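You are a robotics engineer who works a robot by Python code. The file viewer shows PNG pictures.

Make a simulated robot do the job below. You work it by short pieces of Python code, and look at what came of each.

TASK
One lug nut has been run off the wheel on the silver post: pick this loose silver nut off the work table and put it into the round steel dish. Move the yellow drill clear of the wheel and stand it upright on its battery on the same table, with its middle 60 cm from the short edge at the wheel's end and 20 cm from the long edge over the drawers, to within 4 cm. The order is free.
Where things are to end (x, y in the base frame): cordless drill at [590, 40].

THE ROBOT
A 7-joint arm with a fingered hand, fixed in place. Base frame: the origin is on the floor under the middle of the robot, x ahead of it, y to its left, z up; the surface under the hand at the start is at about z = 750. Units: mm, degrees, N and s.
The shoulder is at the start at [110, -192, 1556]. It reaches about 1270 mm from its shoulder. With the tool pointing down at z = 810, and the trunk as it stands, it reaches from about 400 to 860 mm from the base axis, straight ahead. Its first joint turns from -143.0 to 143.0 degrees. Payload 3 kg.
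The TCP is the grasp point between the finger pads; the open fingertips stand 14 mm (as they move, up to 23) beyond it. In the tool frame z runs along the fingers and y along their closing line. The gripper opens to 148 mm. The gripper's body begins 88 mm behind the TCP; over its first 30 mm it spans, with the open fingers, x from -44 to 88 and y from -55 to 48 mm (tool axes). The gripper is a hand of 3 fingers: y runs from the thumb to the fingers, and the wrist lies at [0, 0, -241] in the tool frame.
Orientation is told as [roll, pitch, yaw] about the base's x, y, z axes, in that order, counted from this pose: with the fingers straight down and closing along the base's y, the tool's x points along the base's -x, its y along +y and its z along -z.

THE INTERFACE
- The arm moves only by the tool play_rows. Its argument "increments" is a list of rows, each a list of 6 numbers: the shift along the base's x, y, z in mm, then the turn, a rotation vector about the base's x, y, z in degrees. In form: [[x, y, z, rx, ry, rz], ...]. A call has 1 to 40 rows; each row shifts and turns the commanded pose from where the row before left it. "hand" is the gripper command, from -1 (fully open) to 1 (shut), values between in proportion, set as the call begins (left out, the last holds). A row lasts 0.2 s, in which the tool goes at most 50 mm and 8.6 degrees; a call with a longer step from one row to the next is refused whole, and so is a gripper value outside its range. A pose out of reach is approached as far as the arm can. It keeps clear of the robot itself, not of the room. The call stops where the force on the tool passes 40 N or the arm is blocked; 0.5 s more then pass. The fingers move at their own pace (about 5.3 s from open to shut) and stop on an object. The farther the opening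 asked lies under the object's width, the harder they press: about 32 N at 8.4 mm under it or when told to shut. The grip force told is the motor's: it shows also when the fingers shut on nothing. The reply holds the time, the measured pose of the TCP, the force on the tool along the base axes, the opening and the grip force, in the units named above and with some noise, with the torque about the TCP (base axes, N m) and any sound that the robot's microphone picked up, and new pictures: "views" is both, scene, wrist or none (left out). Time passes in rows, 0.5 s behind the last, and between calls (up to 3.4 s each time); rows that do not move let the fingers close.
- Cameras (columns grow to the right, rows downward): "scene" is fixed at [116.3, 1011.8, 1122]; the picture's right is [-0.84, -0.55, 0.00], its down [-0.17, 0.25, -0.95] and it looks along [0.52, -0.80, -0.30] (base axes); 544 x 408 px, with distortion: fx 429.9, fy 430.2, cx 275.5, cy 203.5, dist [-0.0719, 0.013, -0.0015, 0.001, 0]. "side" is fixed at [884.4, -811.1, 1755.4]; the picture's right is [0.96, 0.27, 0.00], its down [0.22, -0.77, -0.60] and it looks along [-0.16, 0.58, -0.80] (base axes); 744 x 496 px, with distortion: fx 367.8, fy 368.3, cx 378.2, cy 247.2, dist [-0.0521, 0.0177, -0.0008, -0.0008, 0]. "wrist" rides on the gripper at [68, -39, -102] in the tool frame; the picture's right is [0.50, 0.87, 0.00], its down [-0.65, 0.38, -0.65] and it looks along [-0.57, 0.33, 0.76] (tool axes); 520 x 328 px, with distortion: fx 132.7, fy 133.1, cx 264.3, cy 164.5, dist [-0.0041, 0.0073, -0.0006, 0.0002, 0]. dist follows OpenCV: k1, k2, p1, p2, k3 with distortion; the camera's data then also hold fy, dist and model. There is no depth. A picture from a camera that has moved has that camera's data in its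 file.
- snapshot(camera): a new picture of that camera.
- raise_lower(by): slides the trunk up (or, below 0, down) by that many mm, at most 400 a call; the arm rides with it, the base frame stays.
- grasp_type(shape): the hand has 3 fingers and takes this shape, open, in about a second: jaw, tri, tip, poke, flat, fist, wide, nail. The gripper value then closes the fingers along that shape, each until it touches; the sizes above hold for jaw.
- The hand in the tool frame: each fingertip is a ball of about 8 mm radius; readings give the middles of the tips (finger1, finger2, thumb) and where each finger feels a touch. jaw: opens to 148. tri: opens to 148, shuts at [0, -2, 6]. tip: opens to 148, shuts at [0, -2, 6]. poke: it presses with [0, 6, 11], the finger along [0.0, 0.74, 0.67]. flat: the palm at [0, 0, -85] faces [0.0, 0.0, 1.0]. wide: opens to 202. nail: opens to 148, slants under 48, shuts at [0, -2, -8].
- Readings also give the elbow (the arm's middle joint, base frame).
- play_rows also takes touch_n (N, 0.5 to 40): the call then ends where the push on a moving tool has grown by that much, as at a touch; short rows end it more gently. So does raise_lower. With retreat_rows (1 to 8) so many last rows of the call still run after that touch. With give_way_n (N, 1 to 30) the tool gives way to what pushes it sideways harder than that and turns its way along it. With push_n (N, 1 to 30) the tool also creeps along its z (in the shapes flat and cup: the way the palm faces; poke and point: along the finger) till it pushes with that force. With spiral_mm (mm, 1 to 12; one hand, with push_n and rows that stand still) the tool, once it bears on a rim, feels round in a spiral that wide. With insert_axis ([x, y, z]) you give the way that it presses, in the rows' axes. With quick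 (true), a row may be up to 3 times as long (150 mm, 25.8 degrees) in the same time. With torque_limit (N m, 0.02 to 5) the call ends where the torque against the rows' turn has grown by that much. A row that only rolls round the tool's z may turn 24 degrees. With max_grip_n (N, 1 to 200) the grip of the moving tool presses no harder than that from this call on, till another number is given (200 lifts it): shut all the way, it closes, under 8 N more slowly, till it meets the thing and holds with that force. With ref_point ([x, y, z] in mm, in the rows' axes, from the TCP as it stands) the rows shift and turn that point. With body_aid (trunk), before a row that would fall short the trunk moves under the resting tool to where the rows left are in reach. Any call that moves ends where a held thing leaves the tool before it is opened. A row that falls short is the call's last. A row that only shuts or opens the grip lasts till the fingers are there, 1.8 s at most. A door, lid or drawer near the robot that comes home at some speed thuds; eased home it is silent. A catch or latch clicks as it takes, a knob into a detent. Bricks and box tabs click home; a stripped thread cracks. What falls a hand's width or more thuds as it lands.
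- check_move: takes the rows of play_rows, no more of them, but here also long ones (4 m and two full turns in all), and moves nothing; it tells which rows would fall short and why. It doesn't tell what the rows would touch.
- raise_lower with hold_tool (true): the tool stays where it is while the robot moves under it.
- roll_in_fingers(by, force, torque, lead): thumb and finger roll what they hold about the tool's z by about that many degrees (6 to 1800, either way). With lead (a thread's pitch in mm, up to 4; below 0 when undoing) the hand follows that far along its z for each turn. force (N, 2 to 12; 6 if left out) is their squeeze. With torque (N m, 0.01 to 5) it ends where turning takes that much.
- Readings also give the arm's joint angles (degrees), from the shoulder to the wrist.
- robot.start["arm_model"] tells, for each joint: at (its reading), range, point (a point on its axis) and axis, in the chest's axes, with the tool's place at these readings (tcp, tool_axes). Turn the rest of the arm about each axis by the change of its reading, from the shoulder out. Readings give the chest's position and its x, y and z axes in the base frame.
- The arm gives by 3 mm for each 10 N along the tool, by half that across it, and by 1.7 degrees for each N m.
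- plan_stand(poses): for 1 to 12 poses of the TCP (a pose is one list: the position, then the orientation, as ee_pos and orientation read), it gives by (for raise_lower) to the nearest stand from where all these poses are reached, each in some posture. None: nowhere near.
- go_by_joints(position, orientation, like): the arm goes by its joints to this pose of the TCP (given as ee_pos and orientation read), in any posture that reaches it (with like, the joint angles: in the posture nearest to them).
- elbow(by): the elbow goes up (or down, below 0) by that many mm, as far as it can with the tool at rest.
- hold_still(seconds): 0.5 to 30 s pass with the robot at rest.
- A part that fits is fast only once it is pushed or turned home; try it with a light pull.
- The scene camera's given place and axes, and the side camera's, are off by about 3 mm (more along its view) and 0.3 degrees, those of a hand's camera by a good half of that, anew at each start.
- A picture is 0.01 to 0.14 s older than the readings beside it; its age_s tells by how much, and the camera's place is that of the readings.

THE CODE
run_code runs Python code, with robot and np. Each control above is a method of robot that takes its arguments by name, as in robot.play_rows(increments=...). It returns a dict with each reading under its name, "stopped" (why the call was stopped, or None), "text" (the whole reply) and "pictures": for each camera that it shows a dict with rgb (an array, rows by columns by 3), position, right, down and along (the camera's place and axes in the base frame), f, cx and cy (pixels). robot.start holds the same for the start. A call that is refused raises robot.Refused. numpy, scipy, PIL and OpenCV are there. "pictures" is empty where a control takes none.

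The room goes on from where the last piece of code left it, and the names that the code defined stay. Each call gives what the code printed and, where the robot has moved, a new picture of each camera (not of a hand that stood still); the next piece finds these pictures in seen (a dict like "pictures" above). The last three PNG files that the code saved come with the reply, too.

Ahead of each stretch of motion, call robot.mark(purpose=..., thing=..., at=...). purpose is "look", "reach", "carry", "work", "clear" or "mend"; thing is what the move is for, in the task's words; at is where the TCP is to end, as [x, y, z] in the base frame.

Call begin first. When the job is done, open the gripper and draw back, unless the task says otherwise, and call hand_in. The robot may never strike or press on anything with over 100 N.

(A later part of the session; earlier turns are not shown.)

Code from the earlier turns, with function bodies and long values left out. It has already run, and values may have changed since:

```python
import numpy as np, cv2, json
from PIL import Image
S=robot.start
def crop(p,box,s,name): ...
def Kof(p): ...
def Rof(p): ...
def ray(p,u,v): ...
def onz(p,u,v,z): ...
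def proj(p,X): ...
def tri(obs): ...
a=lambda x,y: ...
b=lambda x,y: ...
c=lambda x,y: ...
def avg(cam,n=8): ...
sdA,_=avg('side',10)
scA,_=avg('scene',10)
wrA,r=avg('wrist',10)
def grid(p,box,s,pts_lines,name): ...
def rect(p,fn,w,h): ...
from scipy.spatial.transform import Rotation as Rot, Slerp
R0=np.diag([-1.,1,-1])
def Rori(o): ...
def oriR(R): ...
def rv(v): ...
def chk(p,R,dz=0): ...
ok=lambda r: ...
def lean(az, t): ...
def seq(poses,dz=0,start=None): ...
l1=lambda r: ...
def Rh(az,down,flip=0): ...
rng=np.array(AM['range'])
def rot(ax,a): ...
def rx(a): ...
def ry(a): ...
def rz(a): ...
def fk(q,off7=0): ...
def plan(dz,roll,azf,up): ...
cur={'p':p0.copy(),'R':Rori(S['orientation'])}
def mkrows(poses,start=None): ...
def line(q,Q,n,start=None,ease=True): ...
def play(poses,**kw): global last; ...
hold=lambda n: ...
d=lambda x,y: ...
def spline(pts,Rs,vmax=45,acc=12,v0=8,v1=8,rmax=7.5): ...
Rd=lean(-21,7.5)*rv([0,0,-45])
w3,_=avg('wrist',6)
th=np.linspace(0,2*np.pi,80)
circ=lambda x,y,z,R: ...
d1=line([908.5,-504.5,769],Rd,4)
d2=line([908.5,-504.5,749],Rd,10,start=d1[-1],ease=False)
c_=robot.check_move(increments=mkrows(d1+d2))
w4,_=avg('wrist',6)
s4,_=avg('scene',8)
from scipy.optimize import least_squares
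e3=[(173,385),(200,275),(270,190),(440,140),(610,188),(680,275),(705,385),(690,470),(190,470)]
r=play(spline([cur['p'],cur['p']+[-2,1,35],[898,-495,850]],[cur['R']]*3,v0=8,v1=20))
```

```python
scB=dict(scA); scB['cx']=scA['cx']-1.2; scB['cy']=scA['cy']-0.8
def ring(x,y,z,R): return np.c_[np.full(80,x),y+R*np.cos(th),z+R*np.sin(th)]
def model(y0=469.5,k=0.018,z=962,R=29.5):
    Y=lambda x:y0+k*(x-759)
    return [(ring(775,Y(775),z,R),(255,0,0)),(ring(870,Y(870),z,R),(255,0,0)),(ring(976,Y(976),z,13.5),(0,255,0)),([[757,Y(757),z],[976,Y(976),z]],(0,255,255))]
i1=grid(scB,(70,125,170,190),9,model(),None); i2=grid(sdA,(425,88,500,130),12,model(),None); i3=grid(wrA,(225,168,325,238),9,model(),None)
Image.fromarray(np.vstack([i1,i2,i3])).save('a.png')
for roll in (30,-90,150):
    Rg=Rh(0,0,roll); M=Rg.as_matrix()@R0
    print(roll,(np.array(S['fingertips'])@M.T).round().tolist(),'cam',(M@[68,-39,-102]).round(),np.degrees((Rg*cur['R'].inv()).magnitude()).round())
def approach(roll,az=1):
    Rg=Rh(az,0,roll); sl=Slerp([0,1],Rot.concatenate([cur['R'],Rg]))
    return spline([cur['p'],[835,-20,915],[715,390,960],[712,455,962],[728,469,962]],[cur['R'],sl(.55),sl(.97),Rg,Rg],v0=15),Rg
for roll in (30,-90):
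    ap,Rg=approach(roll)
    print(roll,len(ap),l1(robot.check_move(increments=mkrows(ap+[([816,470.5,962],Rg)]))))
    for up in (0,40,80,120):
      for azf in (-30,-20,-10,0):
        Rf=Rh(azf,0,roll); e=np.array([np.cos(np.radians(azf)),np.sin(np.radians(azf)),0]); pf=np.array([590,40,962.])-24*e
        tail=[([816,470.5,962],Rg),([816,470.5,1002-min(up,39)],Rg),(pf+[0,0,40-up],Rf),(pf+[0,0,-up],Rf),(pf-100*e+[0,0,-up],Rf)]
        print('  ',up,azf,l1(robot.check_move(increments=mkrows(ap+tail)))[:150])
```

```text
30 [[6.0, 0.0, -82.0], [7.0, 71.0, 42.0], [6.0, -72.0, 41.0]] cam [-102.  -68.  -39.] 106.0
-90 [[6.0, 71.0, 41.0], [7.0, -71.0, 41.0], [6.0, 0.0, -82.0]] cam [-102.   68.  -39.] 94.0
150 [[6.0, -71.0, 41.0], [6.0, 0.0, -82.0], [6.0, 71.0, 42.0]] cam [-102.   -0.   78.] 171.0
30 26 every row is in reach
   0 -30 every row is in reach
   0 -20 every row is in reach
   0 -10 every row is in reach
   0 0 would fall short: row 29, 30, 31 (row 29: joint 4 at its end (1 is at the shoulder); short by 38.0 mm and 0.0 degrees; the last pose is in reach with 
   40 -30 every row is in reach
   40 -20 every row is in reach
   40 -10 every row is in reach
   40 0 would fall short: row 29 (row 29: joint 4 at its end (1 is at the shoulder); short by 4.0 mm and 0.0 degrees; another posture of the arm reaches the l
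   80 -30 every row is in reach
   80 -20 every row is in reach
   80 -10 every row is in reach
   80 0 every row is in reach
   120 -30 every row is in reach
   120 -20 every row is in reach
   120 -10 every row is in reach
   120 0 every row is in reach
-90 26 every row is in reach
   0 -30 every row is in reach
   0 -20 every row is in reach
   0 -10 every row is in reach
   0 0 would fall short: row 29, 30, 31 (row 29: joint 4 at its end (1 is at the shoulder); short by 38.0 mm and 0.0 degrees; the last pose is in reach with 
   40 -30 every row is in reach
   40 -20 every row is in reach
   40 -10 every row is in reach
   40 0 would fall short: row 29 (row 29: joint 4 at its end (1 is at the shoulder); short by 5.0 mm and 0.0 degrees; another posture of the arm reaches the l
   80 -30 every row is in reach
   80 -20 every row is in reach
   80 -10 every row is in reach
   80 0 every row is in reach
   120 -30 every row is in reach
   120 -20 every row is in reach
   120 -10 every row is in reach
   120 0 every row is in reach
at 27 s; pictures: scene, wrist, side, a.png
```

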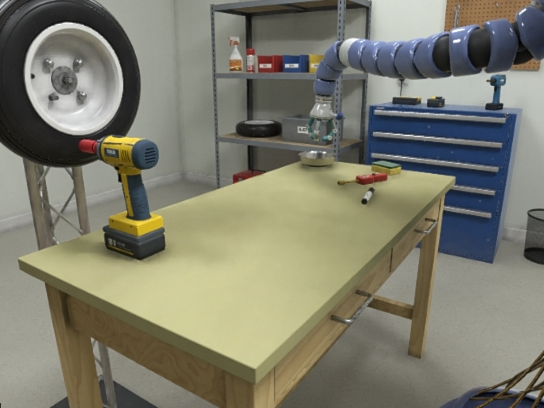

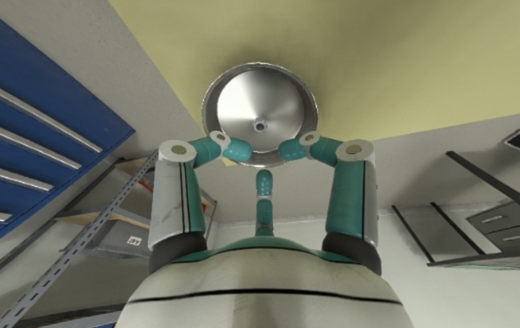

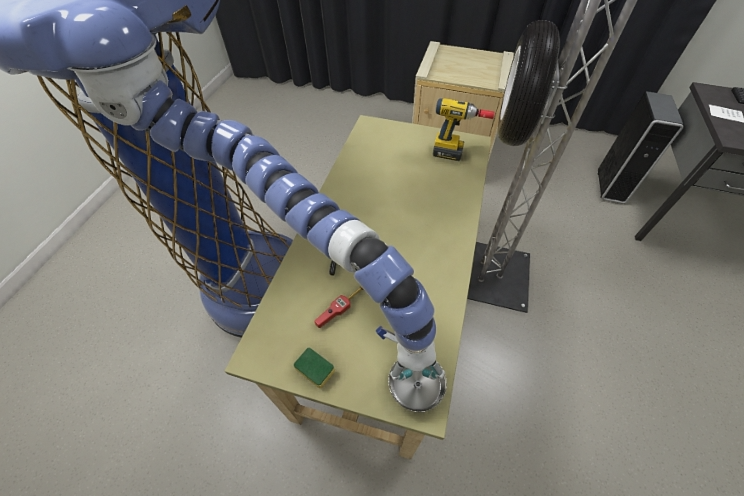

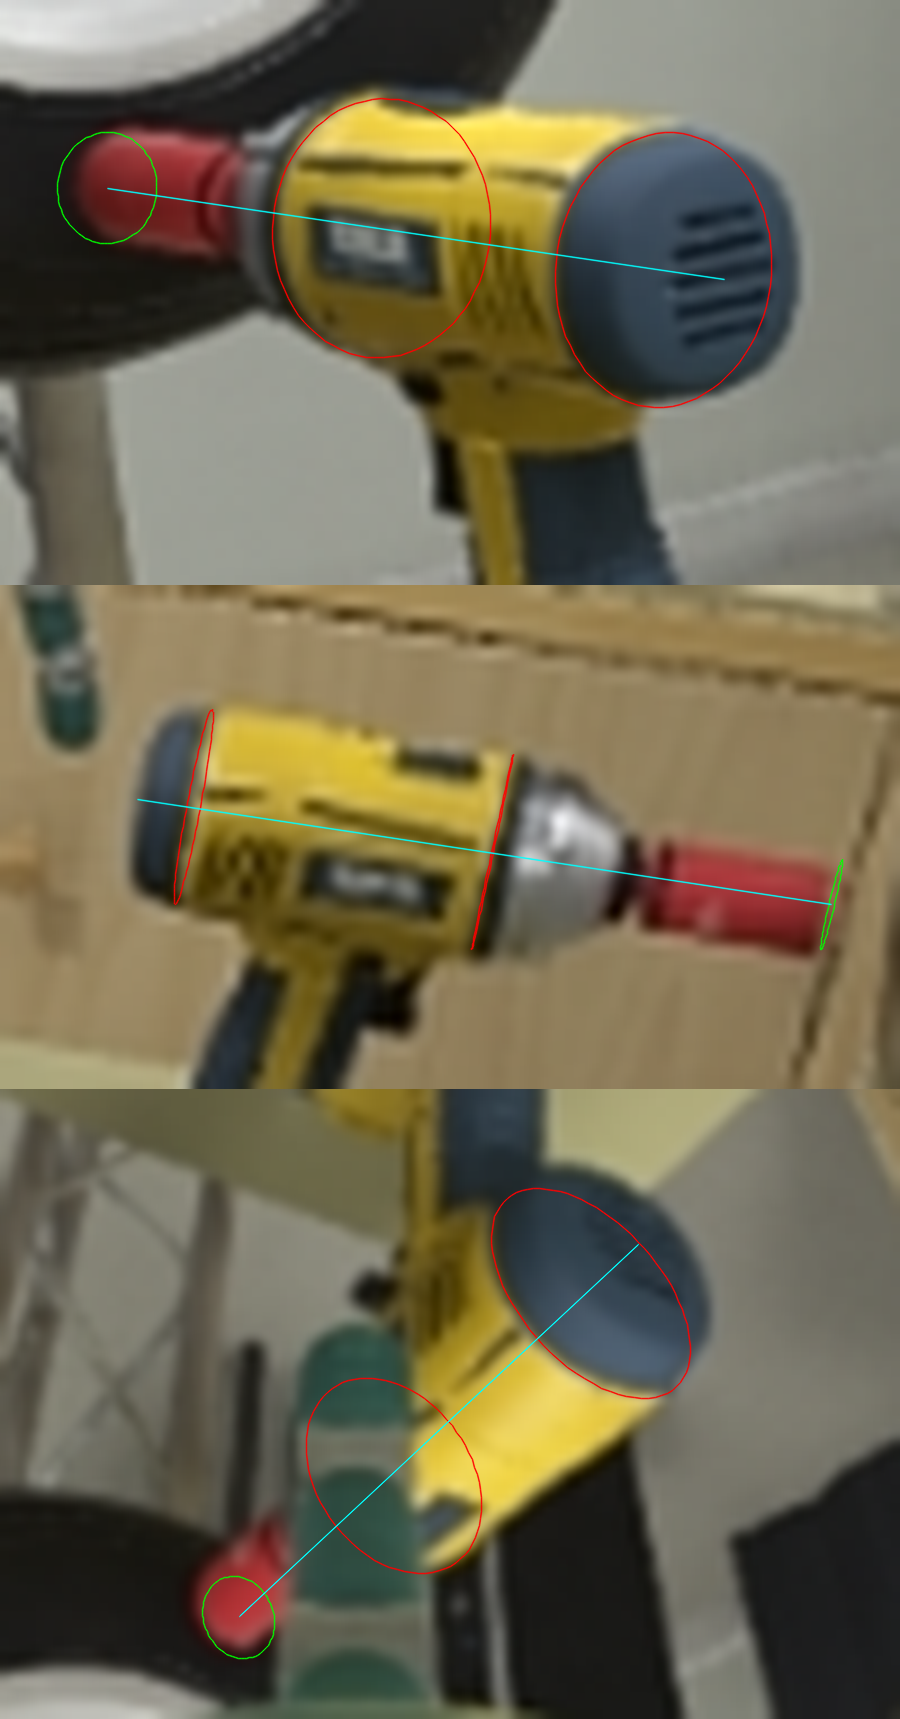

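```python
rad=np.array([70,68,66,64,62,60,58,56,54,52,50,50,48,0.])
def ik(p,R,q0,chest,w=0.15):
    M=R.as_matrix()@R0; wt=np.array([1,3,2,4,1,3,1.])**.5
    def f(q):
        pts,Q=fk(q,90); return np.r_[pts[-1]+chest-p,Rot.from_matrix(Q@M.T).as_rotvec()*300,w*wt*(q-q0)]
    s=least_squares(f,np.clip(q0,rng[:,0]+.01,rng[:,1]-.01),bounds=(rng[:,0],rng[:,1])); return s.x,np.linalg.norm(s.fun[:6])
def clr(q,chest):
    pts=fk(q,90)[0][:-1]+chest
    dd=np.maximum(np.maximum([360,-610,0]-pts,pts-[1000,640,780]),0)
    return (np.linalg.norm(dd,axis=1)-rad[:-1]).min()
def sim(poses,q,chest,every=3):
    for i,(p,R) in enumerate(poses):
        q,e=ik(p,R,q,chest)
        if i%every==0 or i==len(poses)-1: print(np.round(p),q.round(),round(e,1),round(clr(q,chest)))
    return q
chest=np.array(r['chest position']); q=np.array(r['joint angles'])
ap,Rg=approach(-30,0)
print(len(ap),l1(robot.check_move(increments=mkrows(ap+[([816,469.5,962],Rg)]))))
ins=line([816,469.5,962],Rg,4,start=ap[-1])
qg=sim(ap+ins,q,chest)
for up,azf in((50,-20),(80,-10),(100,0)):
    Rf=Rh(azf,0,-30); e=np.array([np.cos(np.radians(azf)),np.sin(np.radians(azf)),0]); pf=np.array([590,40,962.])-24*e
    st=(np.array([816,469.5,962.+up]),Rg)
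    c1=line(pf+[0,0,35],Rf,14,start=st); c2=line(pf,Rf,2,start=c1[-1]); c3=line(pf-110*e,Rf,3,start=c2[-1])
    print(up,azf,l1(robot.check_move(increments=mkrows(ap+ins[-1:]+[(x[0]-[0,0,up],x[1]) for x in (c1[-1],c2[-1],c3[-1])]))))
    sim(c1+c2+c3,qg,chest+[0,0,up])
```

```text
26 every row is in reach
[ 897. -481.  852.] [-13.  26.  22.   5.  10. -31. -76.] 0.1 262
[ 889. -375.  868.] [-33.  17.  36.  12.  43. -33. -60.] 0.7 217
[ 873. -247.  886.] [-25.  11.  36.  23.  56. -32. -29.] 0.1 168
[ 853. -120.  903.] [-28.   8.  36.  28.  48. -31.  -9.] 0.1 155
[829.   7. 918.] [-41.   6.  36.  29.  31. -31.   4.] 0.1 144
[790. 130. 935.] [-61.   5.  36.  28.  13. -32.  13.] 0.1 136
[745. 251. 949.] [-85.   5.  35.  23.  -5. -31.  17.] 0.1 125
[716. 377. 959.] [-107.    9.   31.   14.  -33.  -26.   22.] 0.3 120
[721. 465. 962.] [-98.  18.  20.   6. -70. -21.  34.] 0.2 134
[772. 469. 962.] [-86.  21.  15.   4. -82. -19.  40.] 0.2 134
[816. 470. 962.] [-74.  23.   8.   2. -93. -19.  47.] 0.3 134
50 -20 every row is in reach
[ 805.  451. 1011.] [-82.  21.  13.   3. -86. -19.  43.] 0.4 183
[ 756.  368. 1008.] [-115.   16.   32.    3.  -59.  -19.   40.] 0.3 180
[ 692.  259. 1004.] [-105.    2.   36.   19.  -20.  -34.   27.] 0.2 157
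[ 628.  150. 1001.] [-84.   0.  26.  28. -44. -39.  13.] 0.3 94
[578.  66. 998.] [-79.  -2.  18.  32. -64. -39.   3.] 0.1 83
[567.  48. 962.] [-80.  -3.  15.  31. -68. -39.   7.] 0.0 86
[464.  86. 962.] [-93.  -2.   6.  30. -91. -39.   2.] 0.1 160
80 -10 every row is in reach
[ 805.  451. 1040.] [-82.  21.  14.   3. -85. -19.  42.] 0.4 212
[ 756.  367. 1031.] [-119.   16.   34.    2.  -57.  -18.   42.] 0.4 203
[ 691.  257. 1020.] [-101.    1.   36.   21.  -18.  -33.   29.] 0.1 179
[ 627.  147. 1008.] [-83.  -2.  33.  30. -28. -39.  24.] 0.2 146
[577.  62. 999.] [-75.  -5.  25.  34. -48. -39.  14.] 0.1 110
[566.  44. 962.] [-78.  -6.  23.  33. -53. -39.  18.] 0.0 101
[458.  63. 962.] [-97.  -6.   9.  32. -82. -39.   7.] 0.1 148
100 0 every row is in reach
[ 805.  451. 1059.] [-83.  21.  14.   3. -84. -18.  42.] 0.4 231
[ 756.  366. 1046.] [-122.   15.   36.    1.  -57.  -16.   45.] 0.4 218
[ 691.  255. 1030.] [-96.   0.  36.  23. -18. -32.  30.] 0.1 194
[ 626.  144. 1013.] [-77.  -4.  36.  31. -22. -37.  30.] 0.1 177
[ 577.   58. 1000.] [-64.  -7.  36.  36. -28. -38.  30.] 0.0 169
[566.  40. 962.] [-69.  -9.  35.  35. -31. -38.  35.] 0.1 137
[456.  40. 962.] [-97. -10.  14.  35. -73. -39.  16.] 0.3 141
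at 27 s; pictures: scene, wrist, side
```

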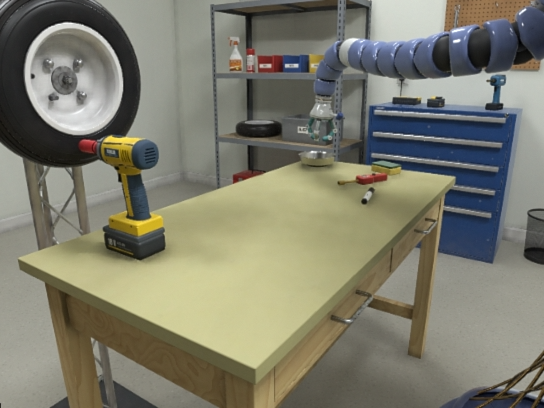

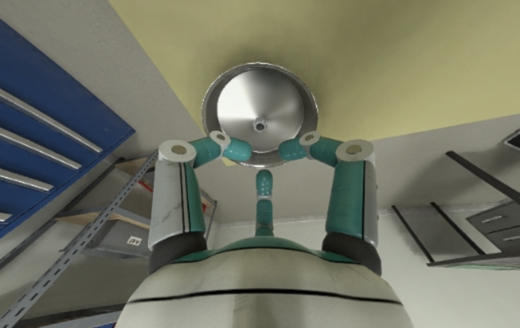

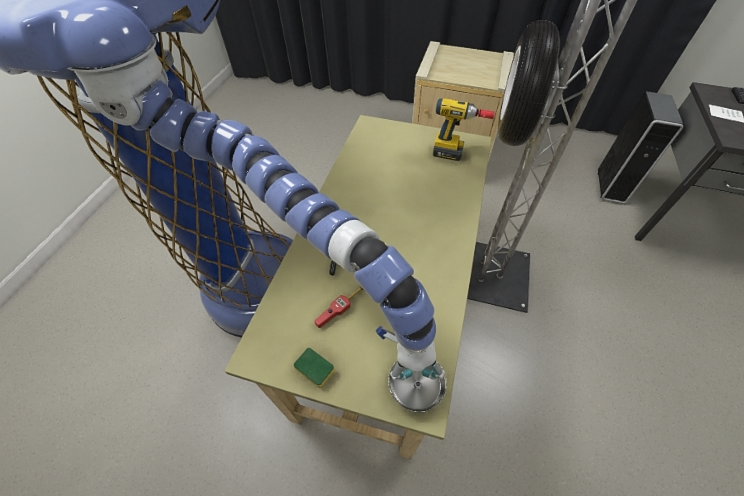

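```python
robot.mark(purpose='reach',thing='yellow cordless drill',at=[816,469.5,962])
r=robot.grasp_type(shape='jaw')
r=play(ap,hand=-0.3,max_grip_n=200)
```

```text
t: 35.4
ee_pos: [726.8, 469.9, 963.3]
orientation: [90.4, -59.4, -90.6]
force: [0.0, -0.5, -0.3]
moment: [0.02, 0.02, 0.01]
width: 97.0
grasp_force: 0.0
shape: jaw
fingertips: [[47.7, 28.8, 5.6], [-48.0, 28.2, 4.9], [-0.2, -56.1, 5.1]]
joint angles: [-95.5, 18.5, 18.6, 6.2, -72.1, -20.8, 34.7]
elbow: [278.9, 260.9, 979.2]
joints allow a turn about the tool's z of: [140.0, -250.0]
trunk travel left (down, up): [-506.0, 384.0]
chest position: [1.4, 0.6, 1303.8]
chest axes: [[1.0, 0.0, -0.0009], [0.0, 1.0, -0.0006], [0.0009, 0.0006, 1.0]]
at 35 s; pictures: scene, wrist, side
```

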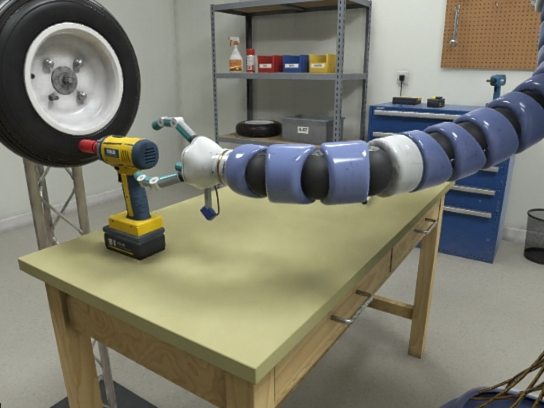

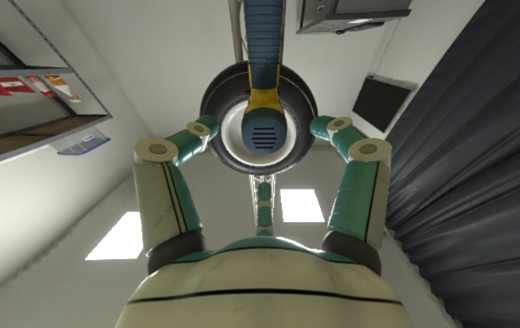

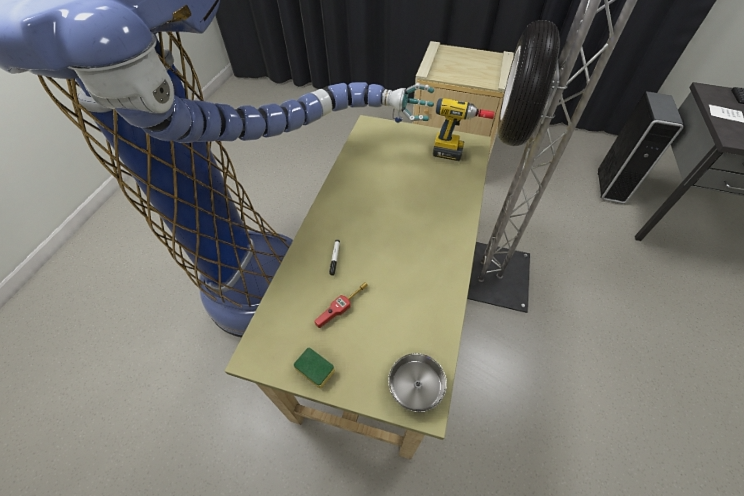

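```python
w5,_=avg('wrist',6); s5,_=avg('scene',8); s5['cx']-=1.2; s5['cy']-=.8
m=model(469.5,0,962,30.5)
Rt=Rori(r['orientation']).as_matrix()@R0; ee=np.array(r['ee_pos']); tips=np.array(r['fingertips'])@Rt.T+ee; print(tips,Rt[:,2])
grid(w5,(190,40,340,200),6,m+[([t_],(255,0,0)) for t_ in tips],'a.png')
grid(s5,(70,100,240,270),6,m+[([t_],(255,0,0)) for t_ in tips]+[([t_+[92,0,0]],(0,255,0)) for t_ in tips],'b.png');
print('dir switch',tri([a(285,241),c(278,722)]), [ (lambda o,d_:o+d_*(y-o[1])/d_[1])(*ray(*o_)) for o_,y in((a(285,241),488),(c(278,722),451))])
```

```text
[[ 732.71271048  518.94446508  936.92254183]
 [ 731.50136671  469.71854846 1018.98764878]
 [ 731.78483283  421.48753238  934.93374503]] [ 0.99998373 -0.00446279  0.00355375]
dir switch (array([866.1, 463.1, 916.9]), [[3.7, 3.8], [0.4, 3.9]]) [array([842.57401198, 488.        , 932.75776101]), array([847.66885228, 451.        , 920.62390168])]
at 35 s; pictures: a.png, b.png
```

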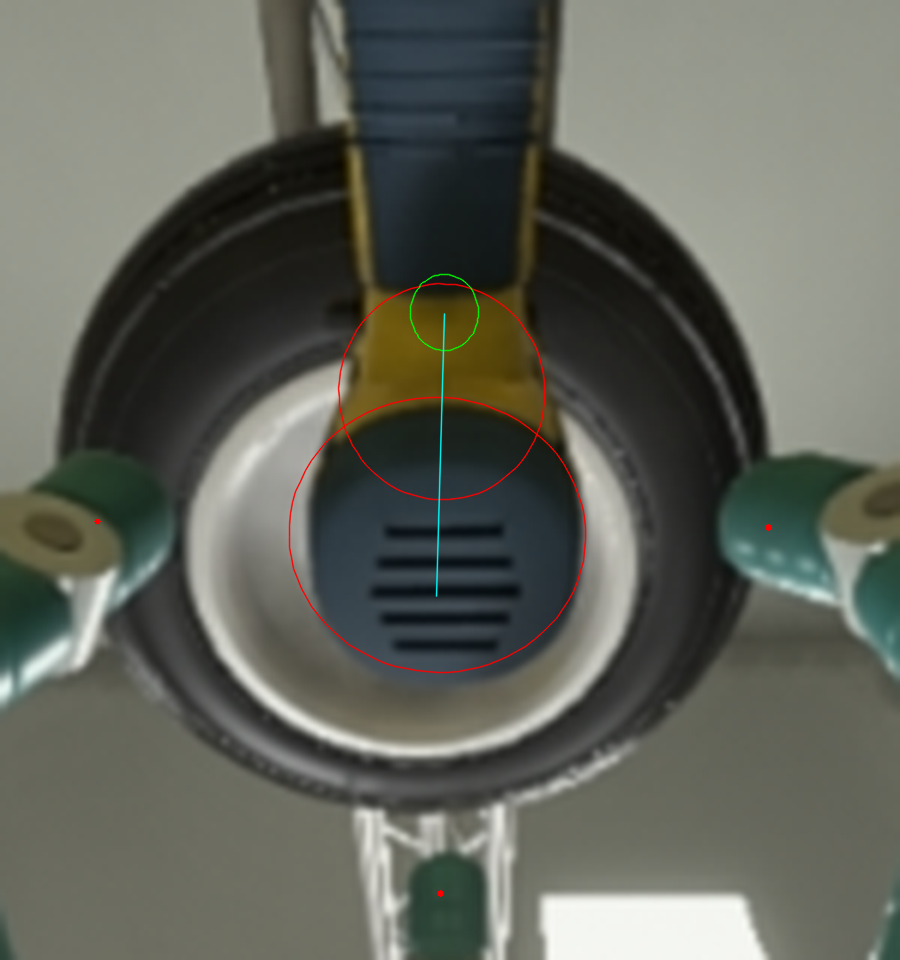

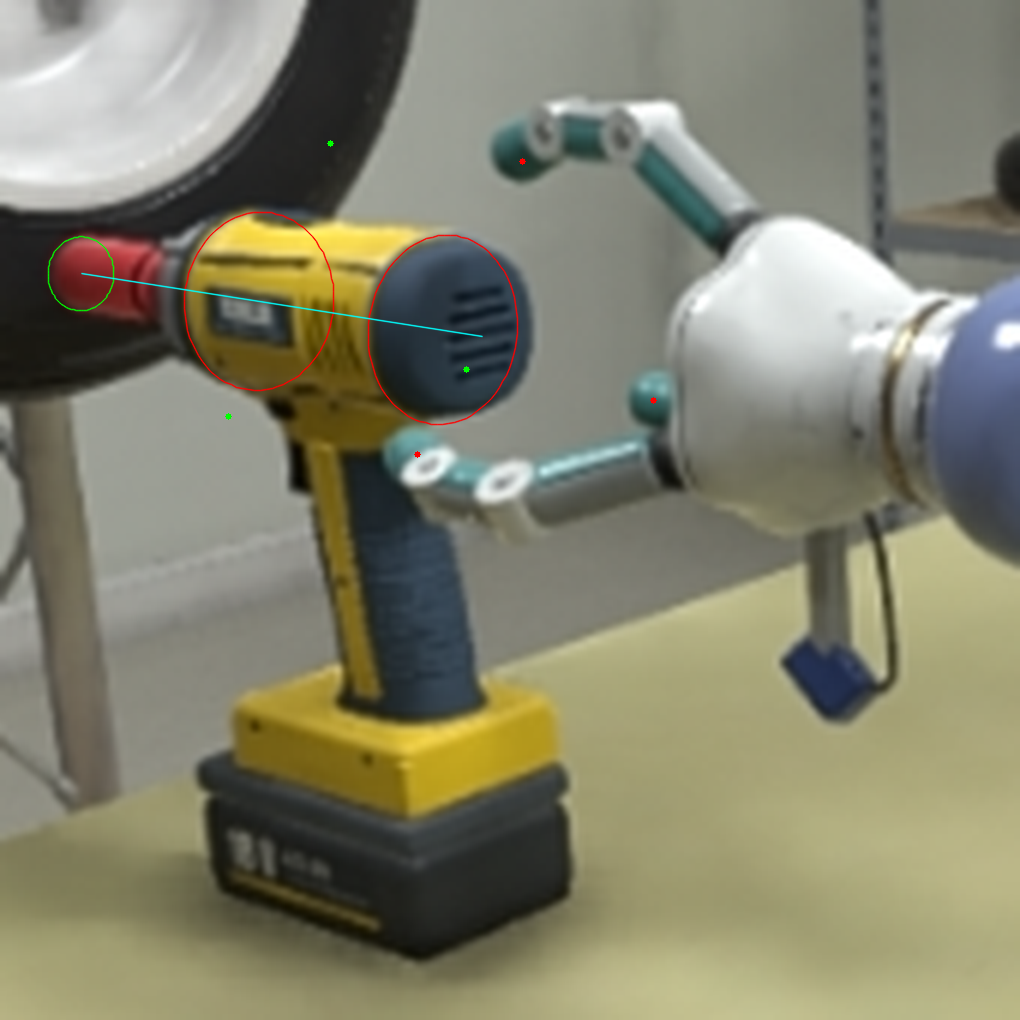

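```python
robot.mark(purpose='reach',thing='yellow cordless drill',at=[818,470.7,963])
r=play(line([819,469.8,962],Rg,5))
if not r['stopped']:
    r=play(hold(1),hand=1)
```

```text
t: 37.0
ee_pos: [816.5, 471.0, 962.1]
orientation: [90.5, -59.6, -90.7]
force: [-1.1, 0.5, -0.6]
moment: [-0.02, 0.0, 0.01]
width: 97.0
grasp_force: 0.1
shape: jaw
fingertips: [[47.7, 28.8, 5.6], [-48.0, 28.2, 4.9], [-0.2, -56.1, 5.1]]
joint angles: [-73.4, 22.9, 8.3, 1.6, -93.2, -19.3, 47.2]
elbow: [356.8, 280.5, 1020.2]
joints allow a turn about the tool's z of: [130.0, -240.0]
trunk travel left (down, up): [-506.0, 384.0]
chest position: [1.7, 0.8, 1303.8]
chest axes: [[1.0, 0.0, -0.0012], [0.0, 1.0, -0.0007], [0.0012, 0.0007, 1.0]]
t: 39.3
ee_pos: [816.2, 470.9, 961.5]
orientation: [90.4, -59.6, -90.7]
force: [2.2, -1.2, 0.5]
mean force: [0.23, -0.37, 0.1]
moment: [0.06, -0.02, 0.02]
width: 54.6
grasp_force: 31.7
shape: jaw
fingertips: [[29.0, 18.1, 4.4], [-28.9, 17.1, 5.5], [0.1, -36.8, 5.0]]
touch: [[26.0, 15.4, 4.8], [-24.6, 15.2, 6.4], [-0.2, -31.3, 4.5]]
joint angles: [-73.3, 22.9, 8.3, 1.6, -93.2, -19.3, 47.2]
elbow: [356.8, 280.5, 1020.2]
joints allow a turn about the tool's z of: [130.0, -240.0]
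trunk travel left (down, up): [-506.0, 384.0]
chest position: [1.3, 0.2, 1302.1]
chest axes: [[1.0, -0.0001, -0.0015], [0.0001, 1.0, -0.0007], [0.0015, 0.0007, 1.0]]
at 39 s; pictures: scene, wrist, side
```

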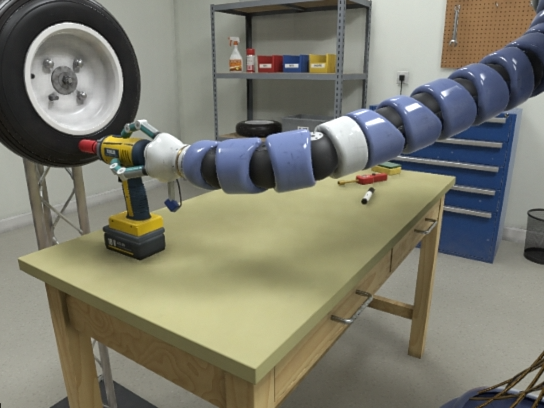

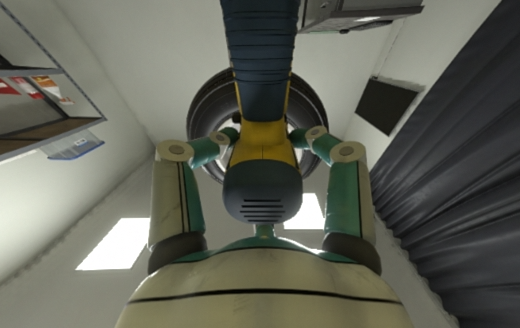

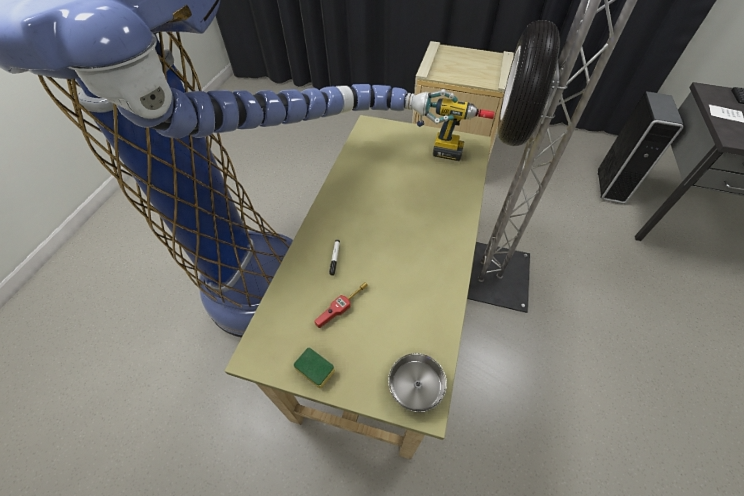

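```python
rG=r; w6,_=avg('wrist',6); s6,_=avg('scene',8); s6['cx']-=1.2; s6['cy']-=.8; d6,_=avg('side',8)
# white rim: circle in a plane x=const, fitted to scene and wrist views
obs=[(scB,24,77),(scB,70,21),(scB,124,82),(scB,78,135),(scB,36,37),(scB,110,120)]+[(w5,190+(x+.5)/6-.5,40+(y+.5)/6-.5) for x,y in[(187,550),(638,560),(415,757),(250,690),(580,695)]]+[(sdA,501.5,110)]
def f(c):
    out=[]
    for o_ in obs:
        o,d_=ray(*o_); X=o+d_*(c[0]-o[0])/d_[0]; out.append(np.hypot(X[1]-c[1],X[2]-c[2])-c[3])
    return out[:-1]
s_=least_squares(f,[1000,470,1100,110]); print(s_.x,s_.fun.round(1))
grid(s6,(60,100,230,270),6,[],'a.png')
grid(d6,(400,10,570,170),6,[(ring(*s_.x),(255,0,0))],'b.png')
chest=np.array(r['chest position']); q=np.array(r['joint angles'])
for up,azf in((45,-20),(45,-15),(60,-20),(60,-15),(60,-10)):
    Rf=Rh(azf,0,-30); e=np.array([np.cos(np.radians(azf)),np.sin(np.radians(azf)),0]); pf=np.array([590,40,962.])-24*e
    st=(cur['p']+[0,0,up],Rg)
    c1=spline([st[0],pf+[0,0,30]],[Rg,Rf],vmax=35,acc=7,v0=6,v1=6); c2=line(pf,Rf,2,start=c1[-1]); c3=line(pf-120*e,Rf,3,start=c2[-1])
    print(up,azf,len(c1),l1(robot.check_move(increments=mkrows([(x[0]-[0,0,up],x[1]) for x in c1+c2+c3]))))
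```

```text
[ 997.21825767  450.02495459 1099.47069706  118.48533249] [-1.   2.8  4.5 -0.2  0.3 -0.3 -2.1  0.7 -2.  -2.7  0. ]
45 -20 19 every row is in reach
45 -15 19 every row is in reach
60 -20 19 every row is in reach
60 -15 19 every row is in reach
60 -10 19 every row is in reach
at 39 s; pictures: scene, wrist, side, a.png, b.png
```

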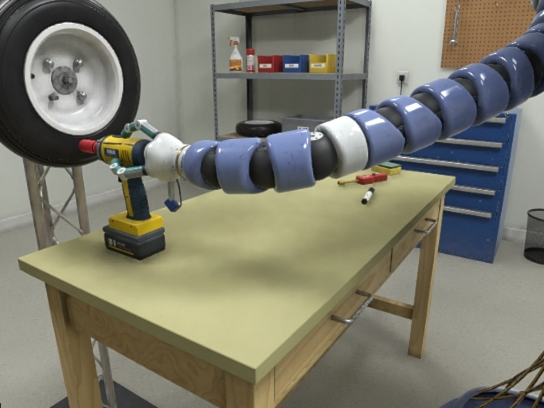

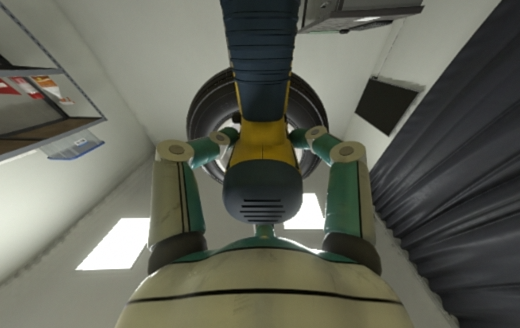

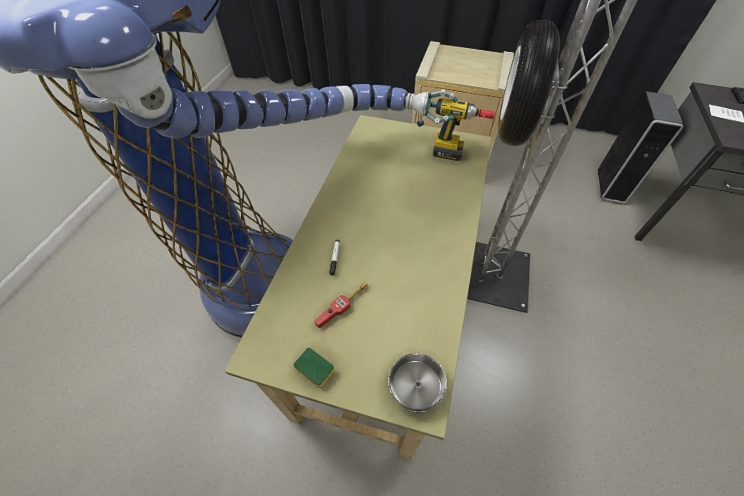

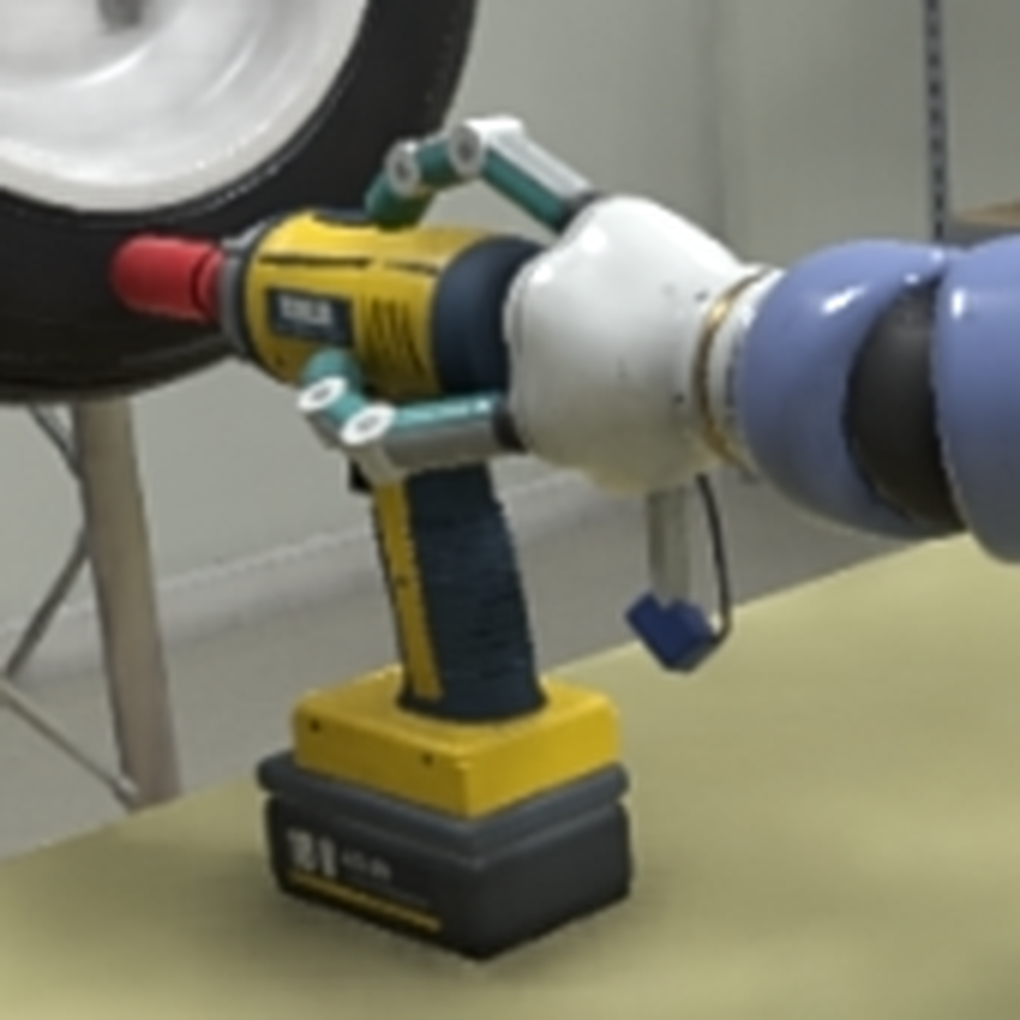

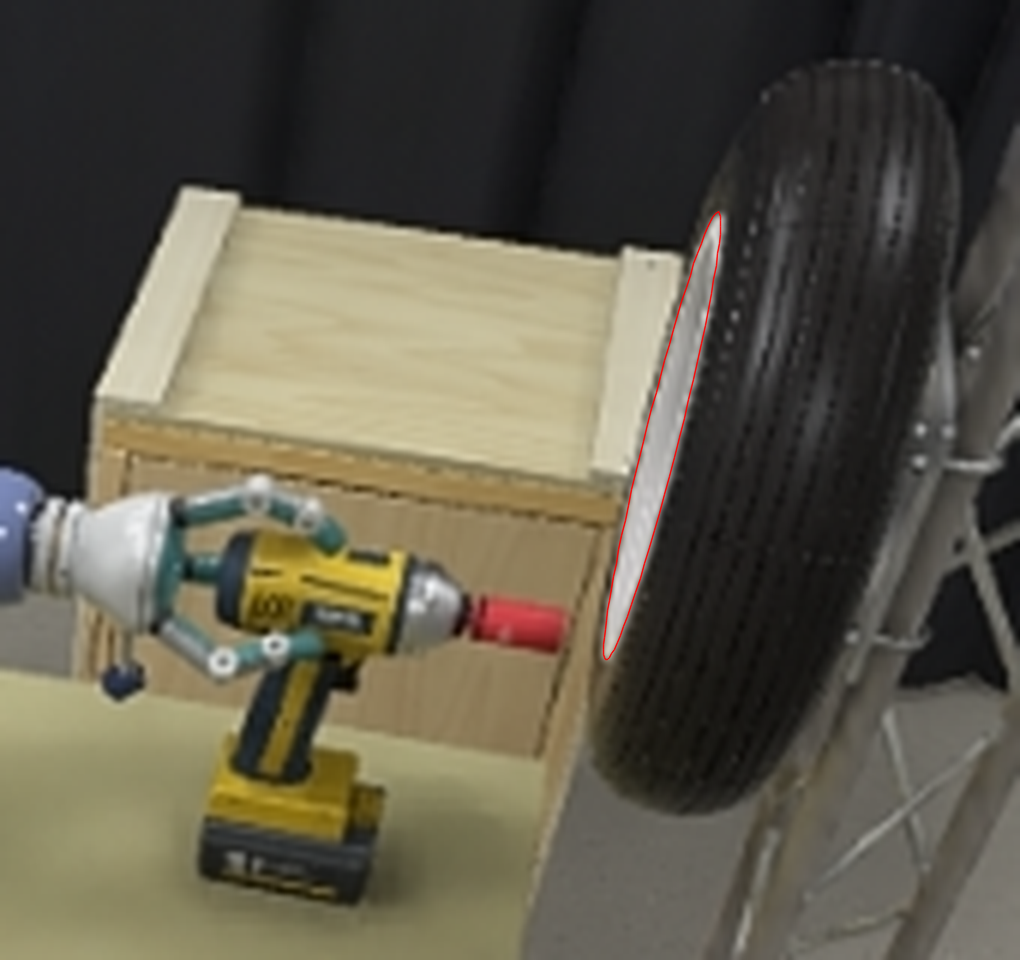

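```python
robot.mark(purpose='carry',thing='yellow cordless drill',at=[567,46,962])
r=robot.raise_lower(by=45,touch_n=35); print(r['text'])
if not r['stopped']: cur['p'][2]+=45
s7,_=avg('scene',6); s7['cx']-=1.2; s7['cy']-=.8; d7,_=avg('side',6)
grid(s7,(60,80,230,270),5,[],'a.png'); grid(d7,(400,60,530,170),8,[],'b.png');
```

```text
t: 42.6
ee_pos: [818.1, 472.5, 1007.1]
orientation: [90.0, -59.8, -90.1]
force: [-1.4, -0.1, -17.9]
moment: [0.13, 0.3, 0.01]
width: 56.5
grasp_force: 32.8
shape: jaw
fingertips: [[32.4, 14.3, 5.6], [-24.6, 15.6, 5.1], [-0.5, -38.6, 5.2]]
touch: [[29.2, 11.1, 5.2], [-20.7, 13.5, 5.1], [1.1, -33.8, 4.6]]
joint angles: [-75.0, 23.0, 9.4, 1.5, -92.5, -19.1, 47.0]
elbow: [354.9, 278.7, 1061.3]
trunk travel left (down, up): [-551.0, 339.0]
chest position: [3.0, 2.0, 1346.3]
chest axes: [[1.0, 0.0, -0.0026], [0.0, 1.0, -0.0015], [0.0026, 0.0015, 1.0]]
at 43 s; pictures: scene, wrist, side, a.png, b.png
```

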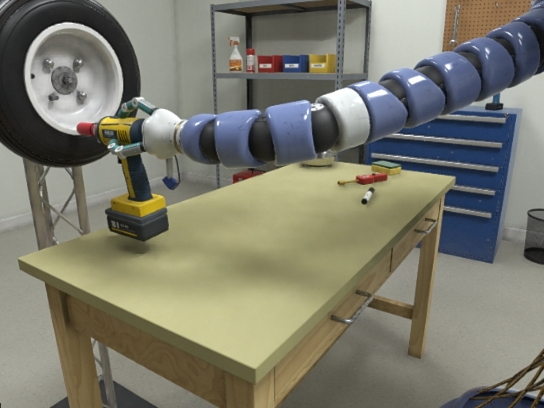

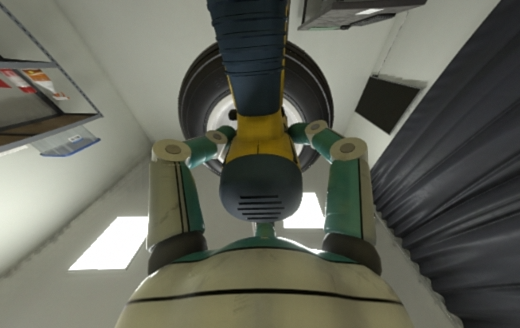

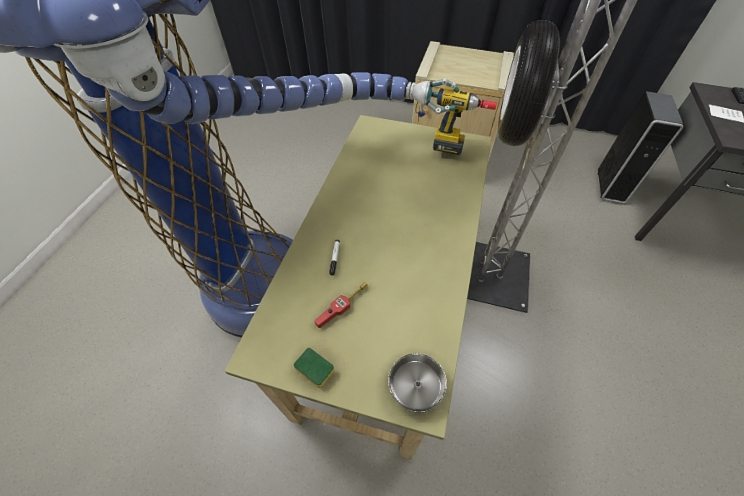

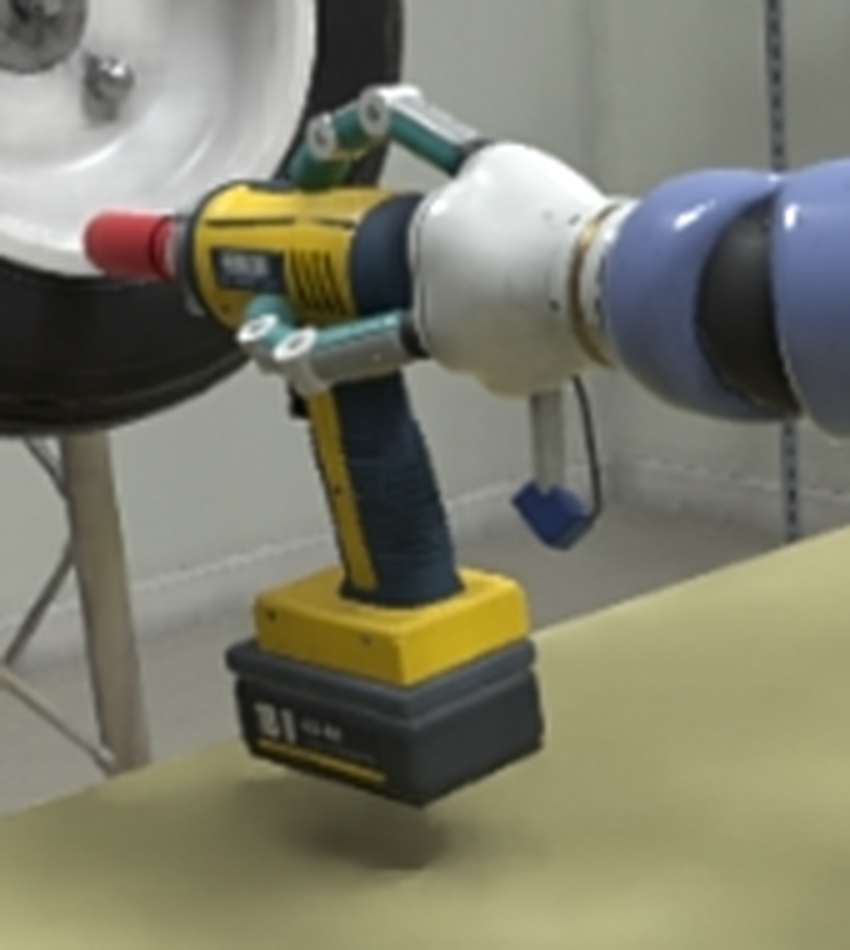

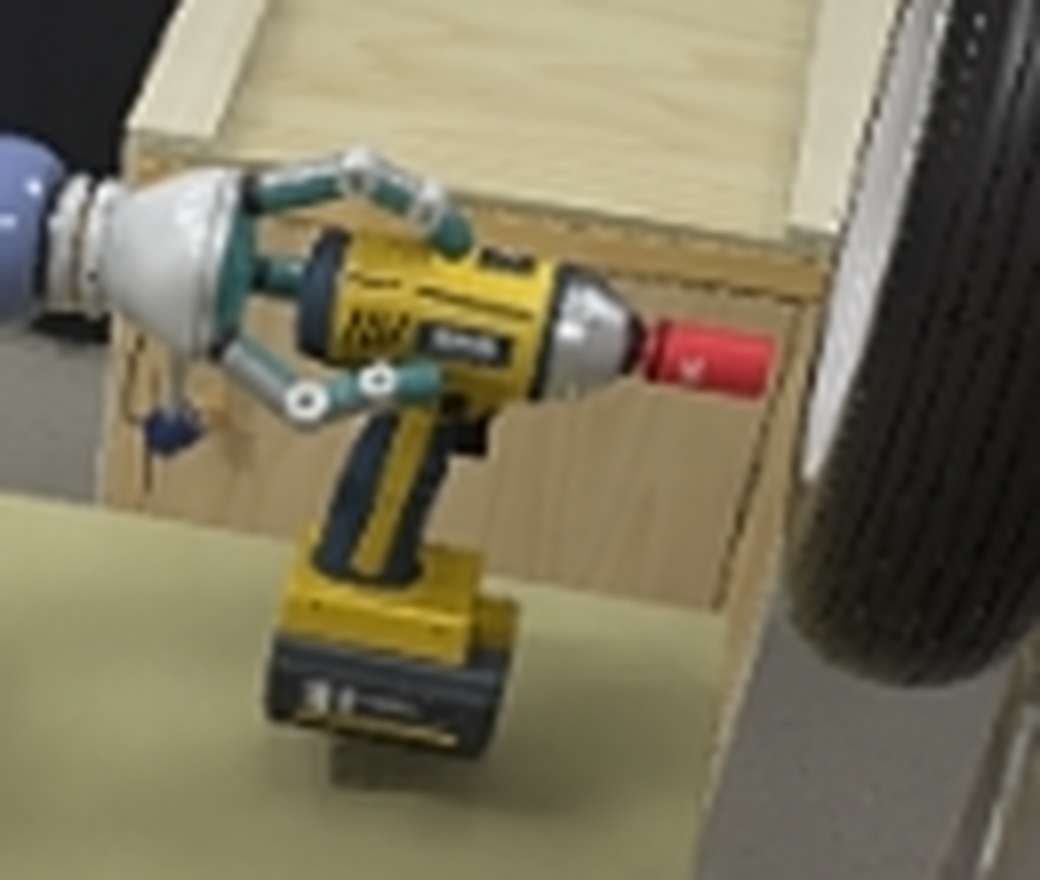

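```python
def ony(p,u,v,y):
    o,d_=ray(p,u,v); return o+d_*(y-o[1])/d_[1]
def onx(p,u,v,x):
    o,d_=ray(p,u,v); return o+d_*(x-o[0])/d_[0]
w7,_=avg('wrist',6)
def track(pa,pb,uv,guess,win=9,srch=6,s=6):
    A=cv2.resize(pa['rgb'],None,fx=s,fy=s,interpolation=cv2.INTER_CUBIC);B=cv2.resize(pb['rgb'],None,fx=s,fy=s,interpolation=cv2.INTER_CUBIC)
    u,v=np.round((np.array(uv)+.5)*s).astype(int); gu,gv=np.round((np.array(guess)+.5)*s).astype(int); h=win*s//2; k=srch*s
    T=A[v-h:v+h,u-h:u+h]; I=B[gv-h-k:gv+h+k,gu-h-k:gu+h+k]
    M=cv2.matchTemplate(I,T,cv2.TM_CCOEFF_NORMED); _,mx,_,loc=cv2.minMaxLoc(M)
    return np.array(uv)+(np.array([gu-k+loc[0]-u,gv-k+loc[1]-v]))/s,mx
F=[]
for pa,pb,X in [(s6,s7,ony(s6,60+300/6,100+870/6,506)),(s6,s7,ony(s6,60+425/6,100+915/6,506)),(s6,s7,ony(s6,60+468/6,100+805/6,502)),(s6,s7,ony(s6,60+415/6,100+690/6,488)),(s6,s7,ony(s6,60+215/6,100+280/6,482)),(s6,s7,onx(s6,60+540/6,100+705/6,795)),
   (d6,d7,ony(d6,400+245/6,10+862/6,434)),(d6,d7,ony(d6,400+335/6,10+830/6,438)),(d6,d7,ony(d6,400+480/6,10+618/6,462)),(d6,d7,ony(d6,400+405/6,10+600/6,448)),
   (w6,w7,onx(w6,246,204,757)),(w6,w7,onx(w6,282,204,757)),(w6,w7,onx(w6,243,121,812)),(w6,w7,onx(w6,281,120,812))]:
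    uv=proj(pa,X)[0]; g=proj(pb,X+[0,0,41])[0]; t_,mx=track(pa,pb,uv,g); F.append((pb,X,t_)); print(X.round(),(t_-g).round(1),round(mx,2))
C=np.array([821,471,962.])
fit=least_squares(lambda c:np.concatenate([proj(pb,rv(c[3:]).apply(X-C)+C+c[:3])[0]-t_ for pb,X,t_ in F]),[0,0,41,0,0,0],loss='soft_l1',f_scale=.5)
print(fit.x.round(2),fit.fun.round(1))
```

```text
[867. 506. 764.] [5.7 0. ] 0.91
[799. 506. 763.] [5.8 0.4] 0.95
[775. 502. 808.] [4.7 0.4] 0.98
[815. 488. 836.] [3.6 0.6] 0.97
[910. 482. 967.] [-0.4  1.9] 0.81
[795. 451. 824.] [ 3.4 -0.7] 0.97
[808. 434. 769.] [-1.   1.9] 0.83
[864. 438. 806.] [-0.7  1.2] 0.97
[925. 462. 964.] [-0.4  0.7] 0.94
[877. 448. 977.] [-0.3  0.2] 0.96
[757. 462. 949.] [ 1.2 -0.8] 0.97
[757. 482. 949.] [ 2.7 -1.8] 0.97
[812. 456. 925.] [-0.9 -2.4] 0.92
[812. 484. 924.] [-0. -6.] 0.95
[-1.250e+00  2.340e+00  3.778e+01 -4.370e+00 -1.000e-02  2.200e-01] [ 0.   0.7  0.   0.2 -0.1  0.9 -0.   0.6 -0.3  0.3  0.1  0.4  0.3 -0.1
  0.1  0.2 -0.  -0.6  0.  -0.5  0.1  0.1  0.  -0.5 -0.3  0.4 -0.3  1. ]
at 43 s; pictures: none, as the robot has not moved
```

```python
azf=-18; Rf=rv([0,0,azf])*rv([4.0,0,0])*Rg
e=np.array([np.cos(np.radians(azf)),np.sin(np.radians(azf)),0]); pf=np.array([591,40,969.])-23*e
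c1=spline([cur['p'],pf+[0,0,22]],[Rg,Rf],vmax=32,acc=6,v0=5,v1=5); c2=line(pf-[0,0,10],Rf,2,start=c1[-1]); c3=line(pf-120*e,Rf,3,start=c2[-1])
c_=robot.check_move(increments=mkrows(c1+c2+c3)); print(len(c1),l1(c_))
sim(c1+c2+c3,np.array(r['joint angles']),np.array(r['chest position']))
if ok(c_):
    robot.mark(purpose='carry',thing='yellow cordless drill',at=[float(x) for x in pf.round()])
    r=play(c1)
```

```text
21 every row is in reach
[ 817.  466. 1007.] [-77.  23.  11.   2. -91. -19.  46.] 0.1 179
[ 792.  424. 1005.] [-95.  20.  22.   3. -76. -18.  42.] 0.2 177
[ 748.  349. 1002.] [-123.   17.   36.   -0.  -62.  -18.   47.] 2.1 173
[702. 271. 999.] [-105.    3.   36.   19.  -20.  -33.   29.] 0.1 150
[656. 194. 997.] [-92.  -0.  36.  26. -20. -39.  28.] 0.1 140
[610. 116. 994.] [-80.  -1.  23.  31. -50. -39.  12.] 0.1 77
[577.  60. 991.] [-77.  -3.  19.  33. -62. -39.   7.] 0.0 78
[569.  47. 975.] [-77.  -3.  17.  33. -65. -39.   8.] 0.0 80
[489.  73. 966.] [-90.  -3.   9.  32. -84. -39.   4.] 0.1 133
[455.  84. 969.] [-95.  -2.   6.  31. -91. -39.   3.] 0.1 158
t: 49.2
ee_pos: [567.0, 48.3, 991.4]
orientation: [90.4, -55.6, -108.5]
force: [-0.3, -0.1, -18.8]
moment: [0.16, 0.25, 0.03]
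width: 56.4
grasp_force: 31.6
shape: jaw
fingertips: [[35.2, 12.4, 5.2], [-22.1, 17.7, 5.0], [-0.5, -38.6, 5.2]]
touch: [[31.3, 10.6, 4.7], [-18.7, 14.4, 5.4], [0.7, -35.6, 5.3]]
joint angles: [-73.6, -2.0, 6.8, 32.4, -80.7, -33.3, 1.3]
elbow: [200.0, -61.0, 846.2]
joints allow a turn about the tool's z of: [170.0, -180.0]
trunk travel left (down, up): [-551.0, 339.0]
chest position: [2.2, -1.9, 1349.6]
chest axes: [[1.0, 0.0, -0.0015], [0.0, 1.0, 0.0007], [0.0015, -0.0007, 1.0]]
at 49 s; pictures: scene, wrist, side
```

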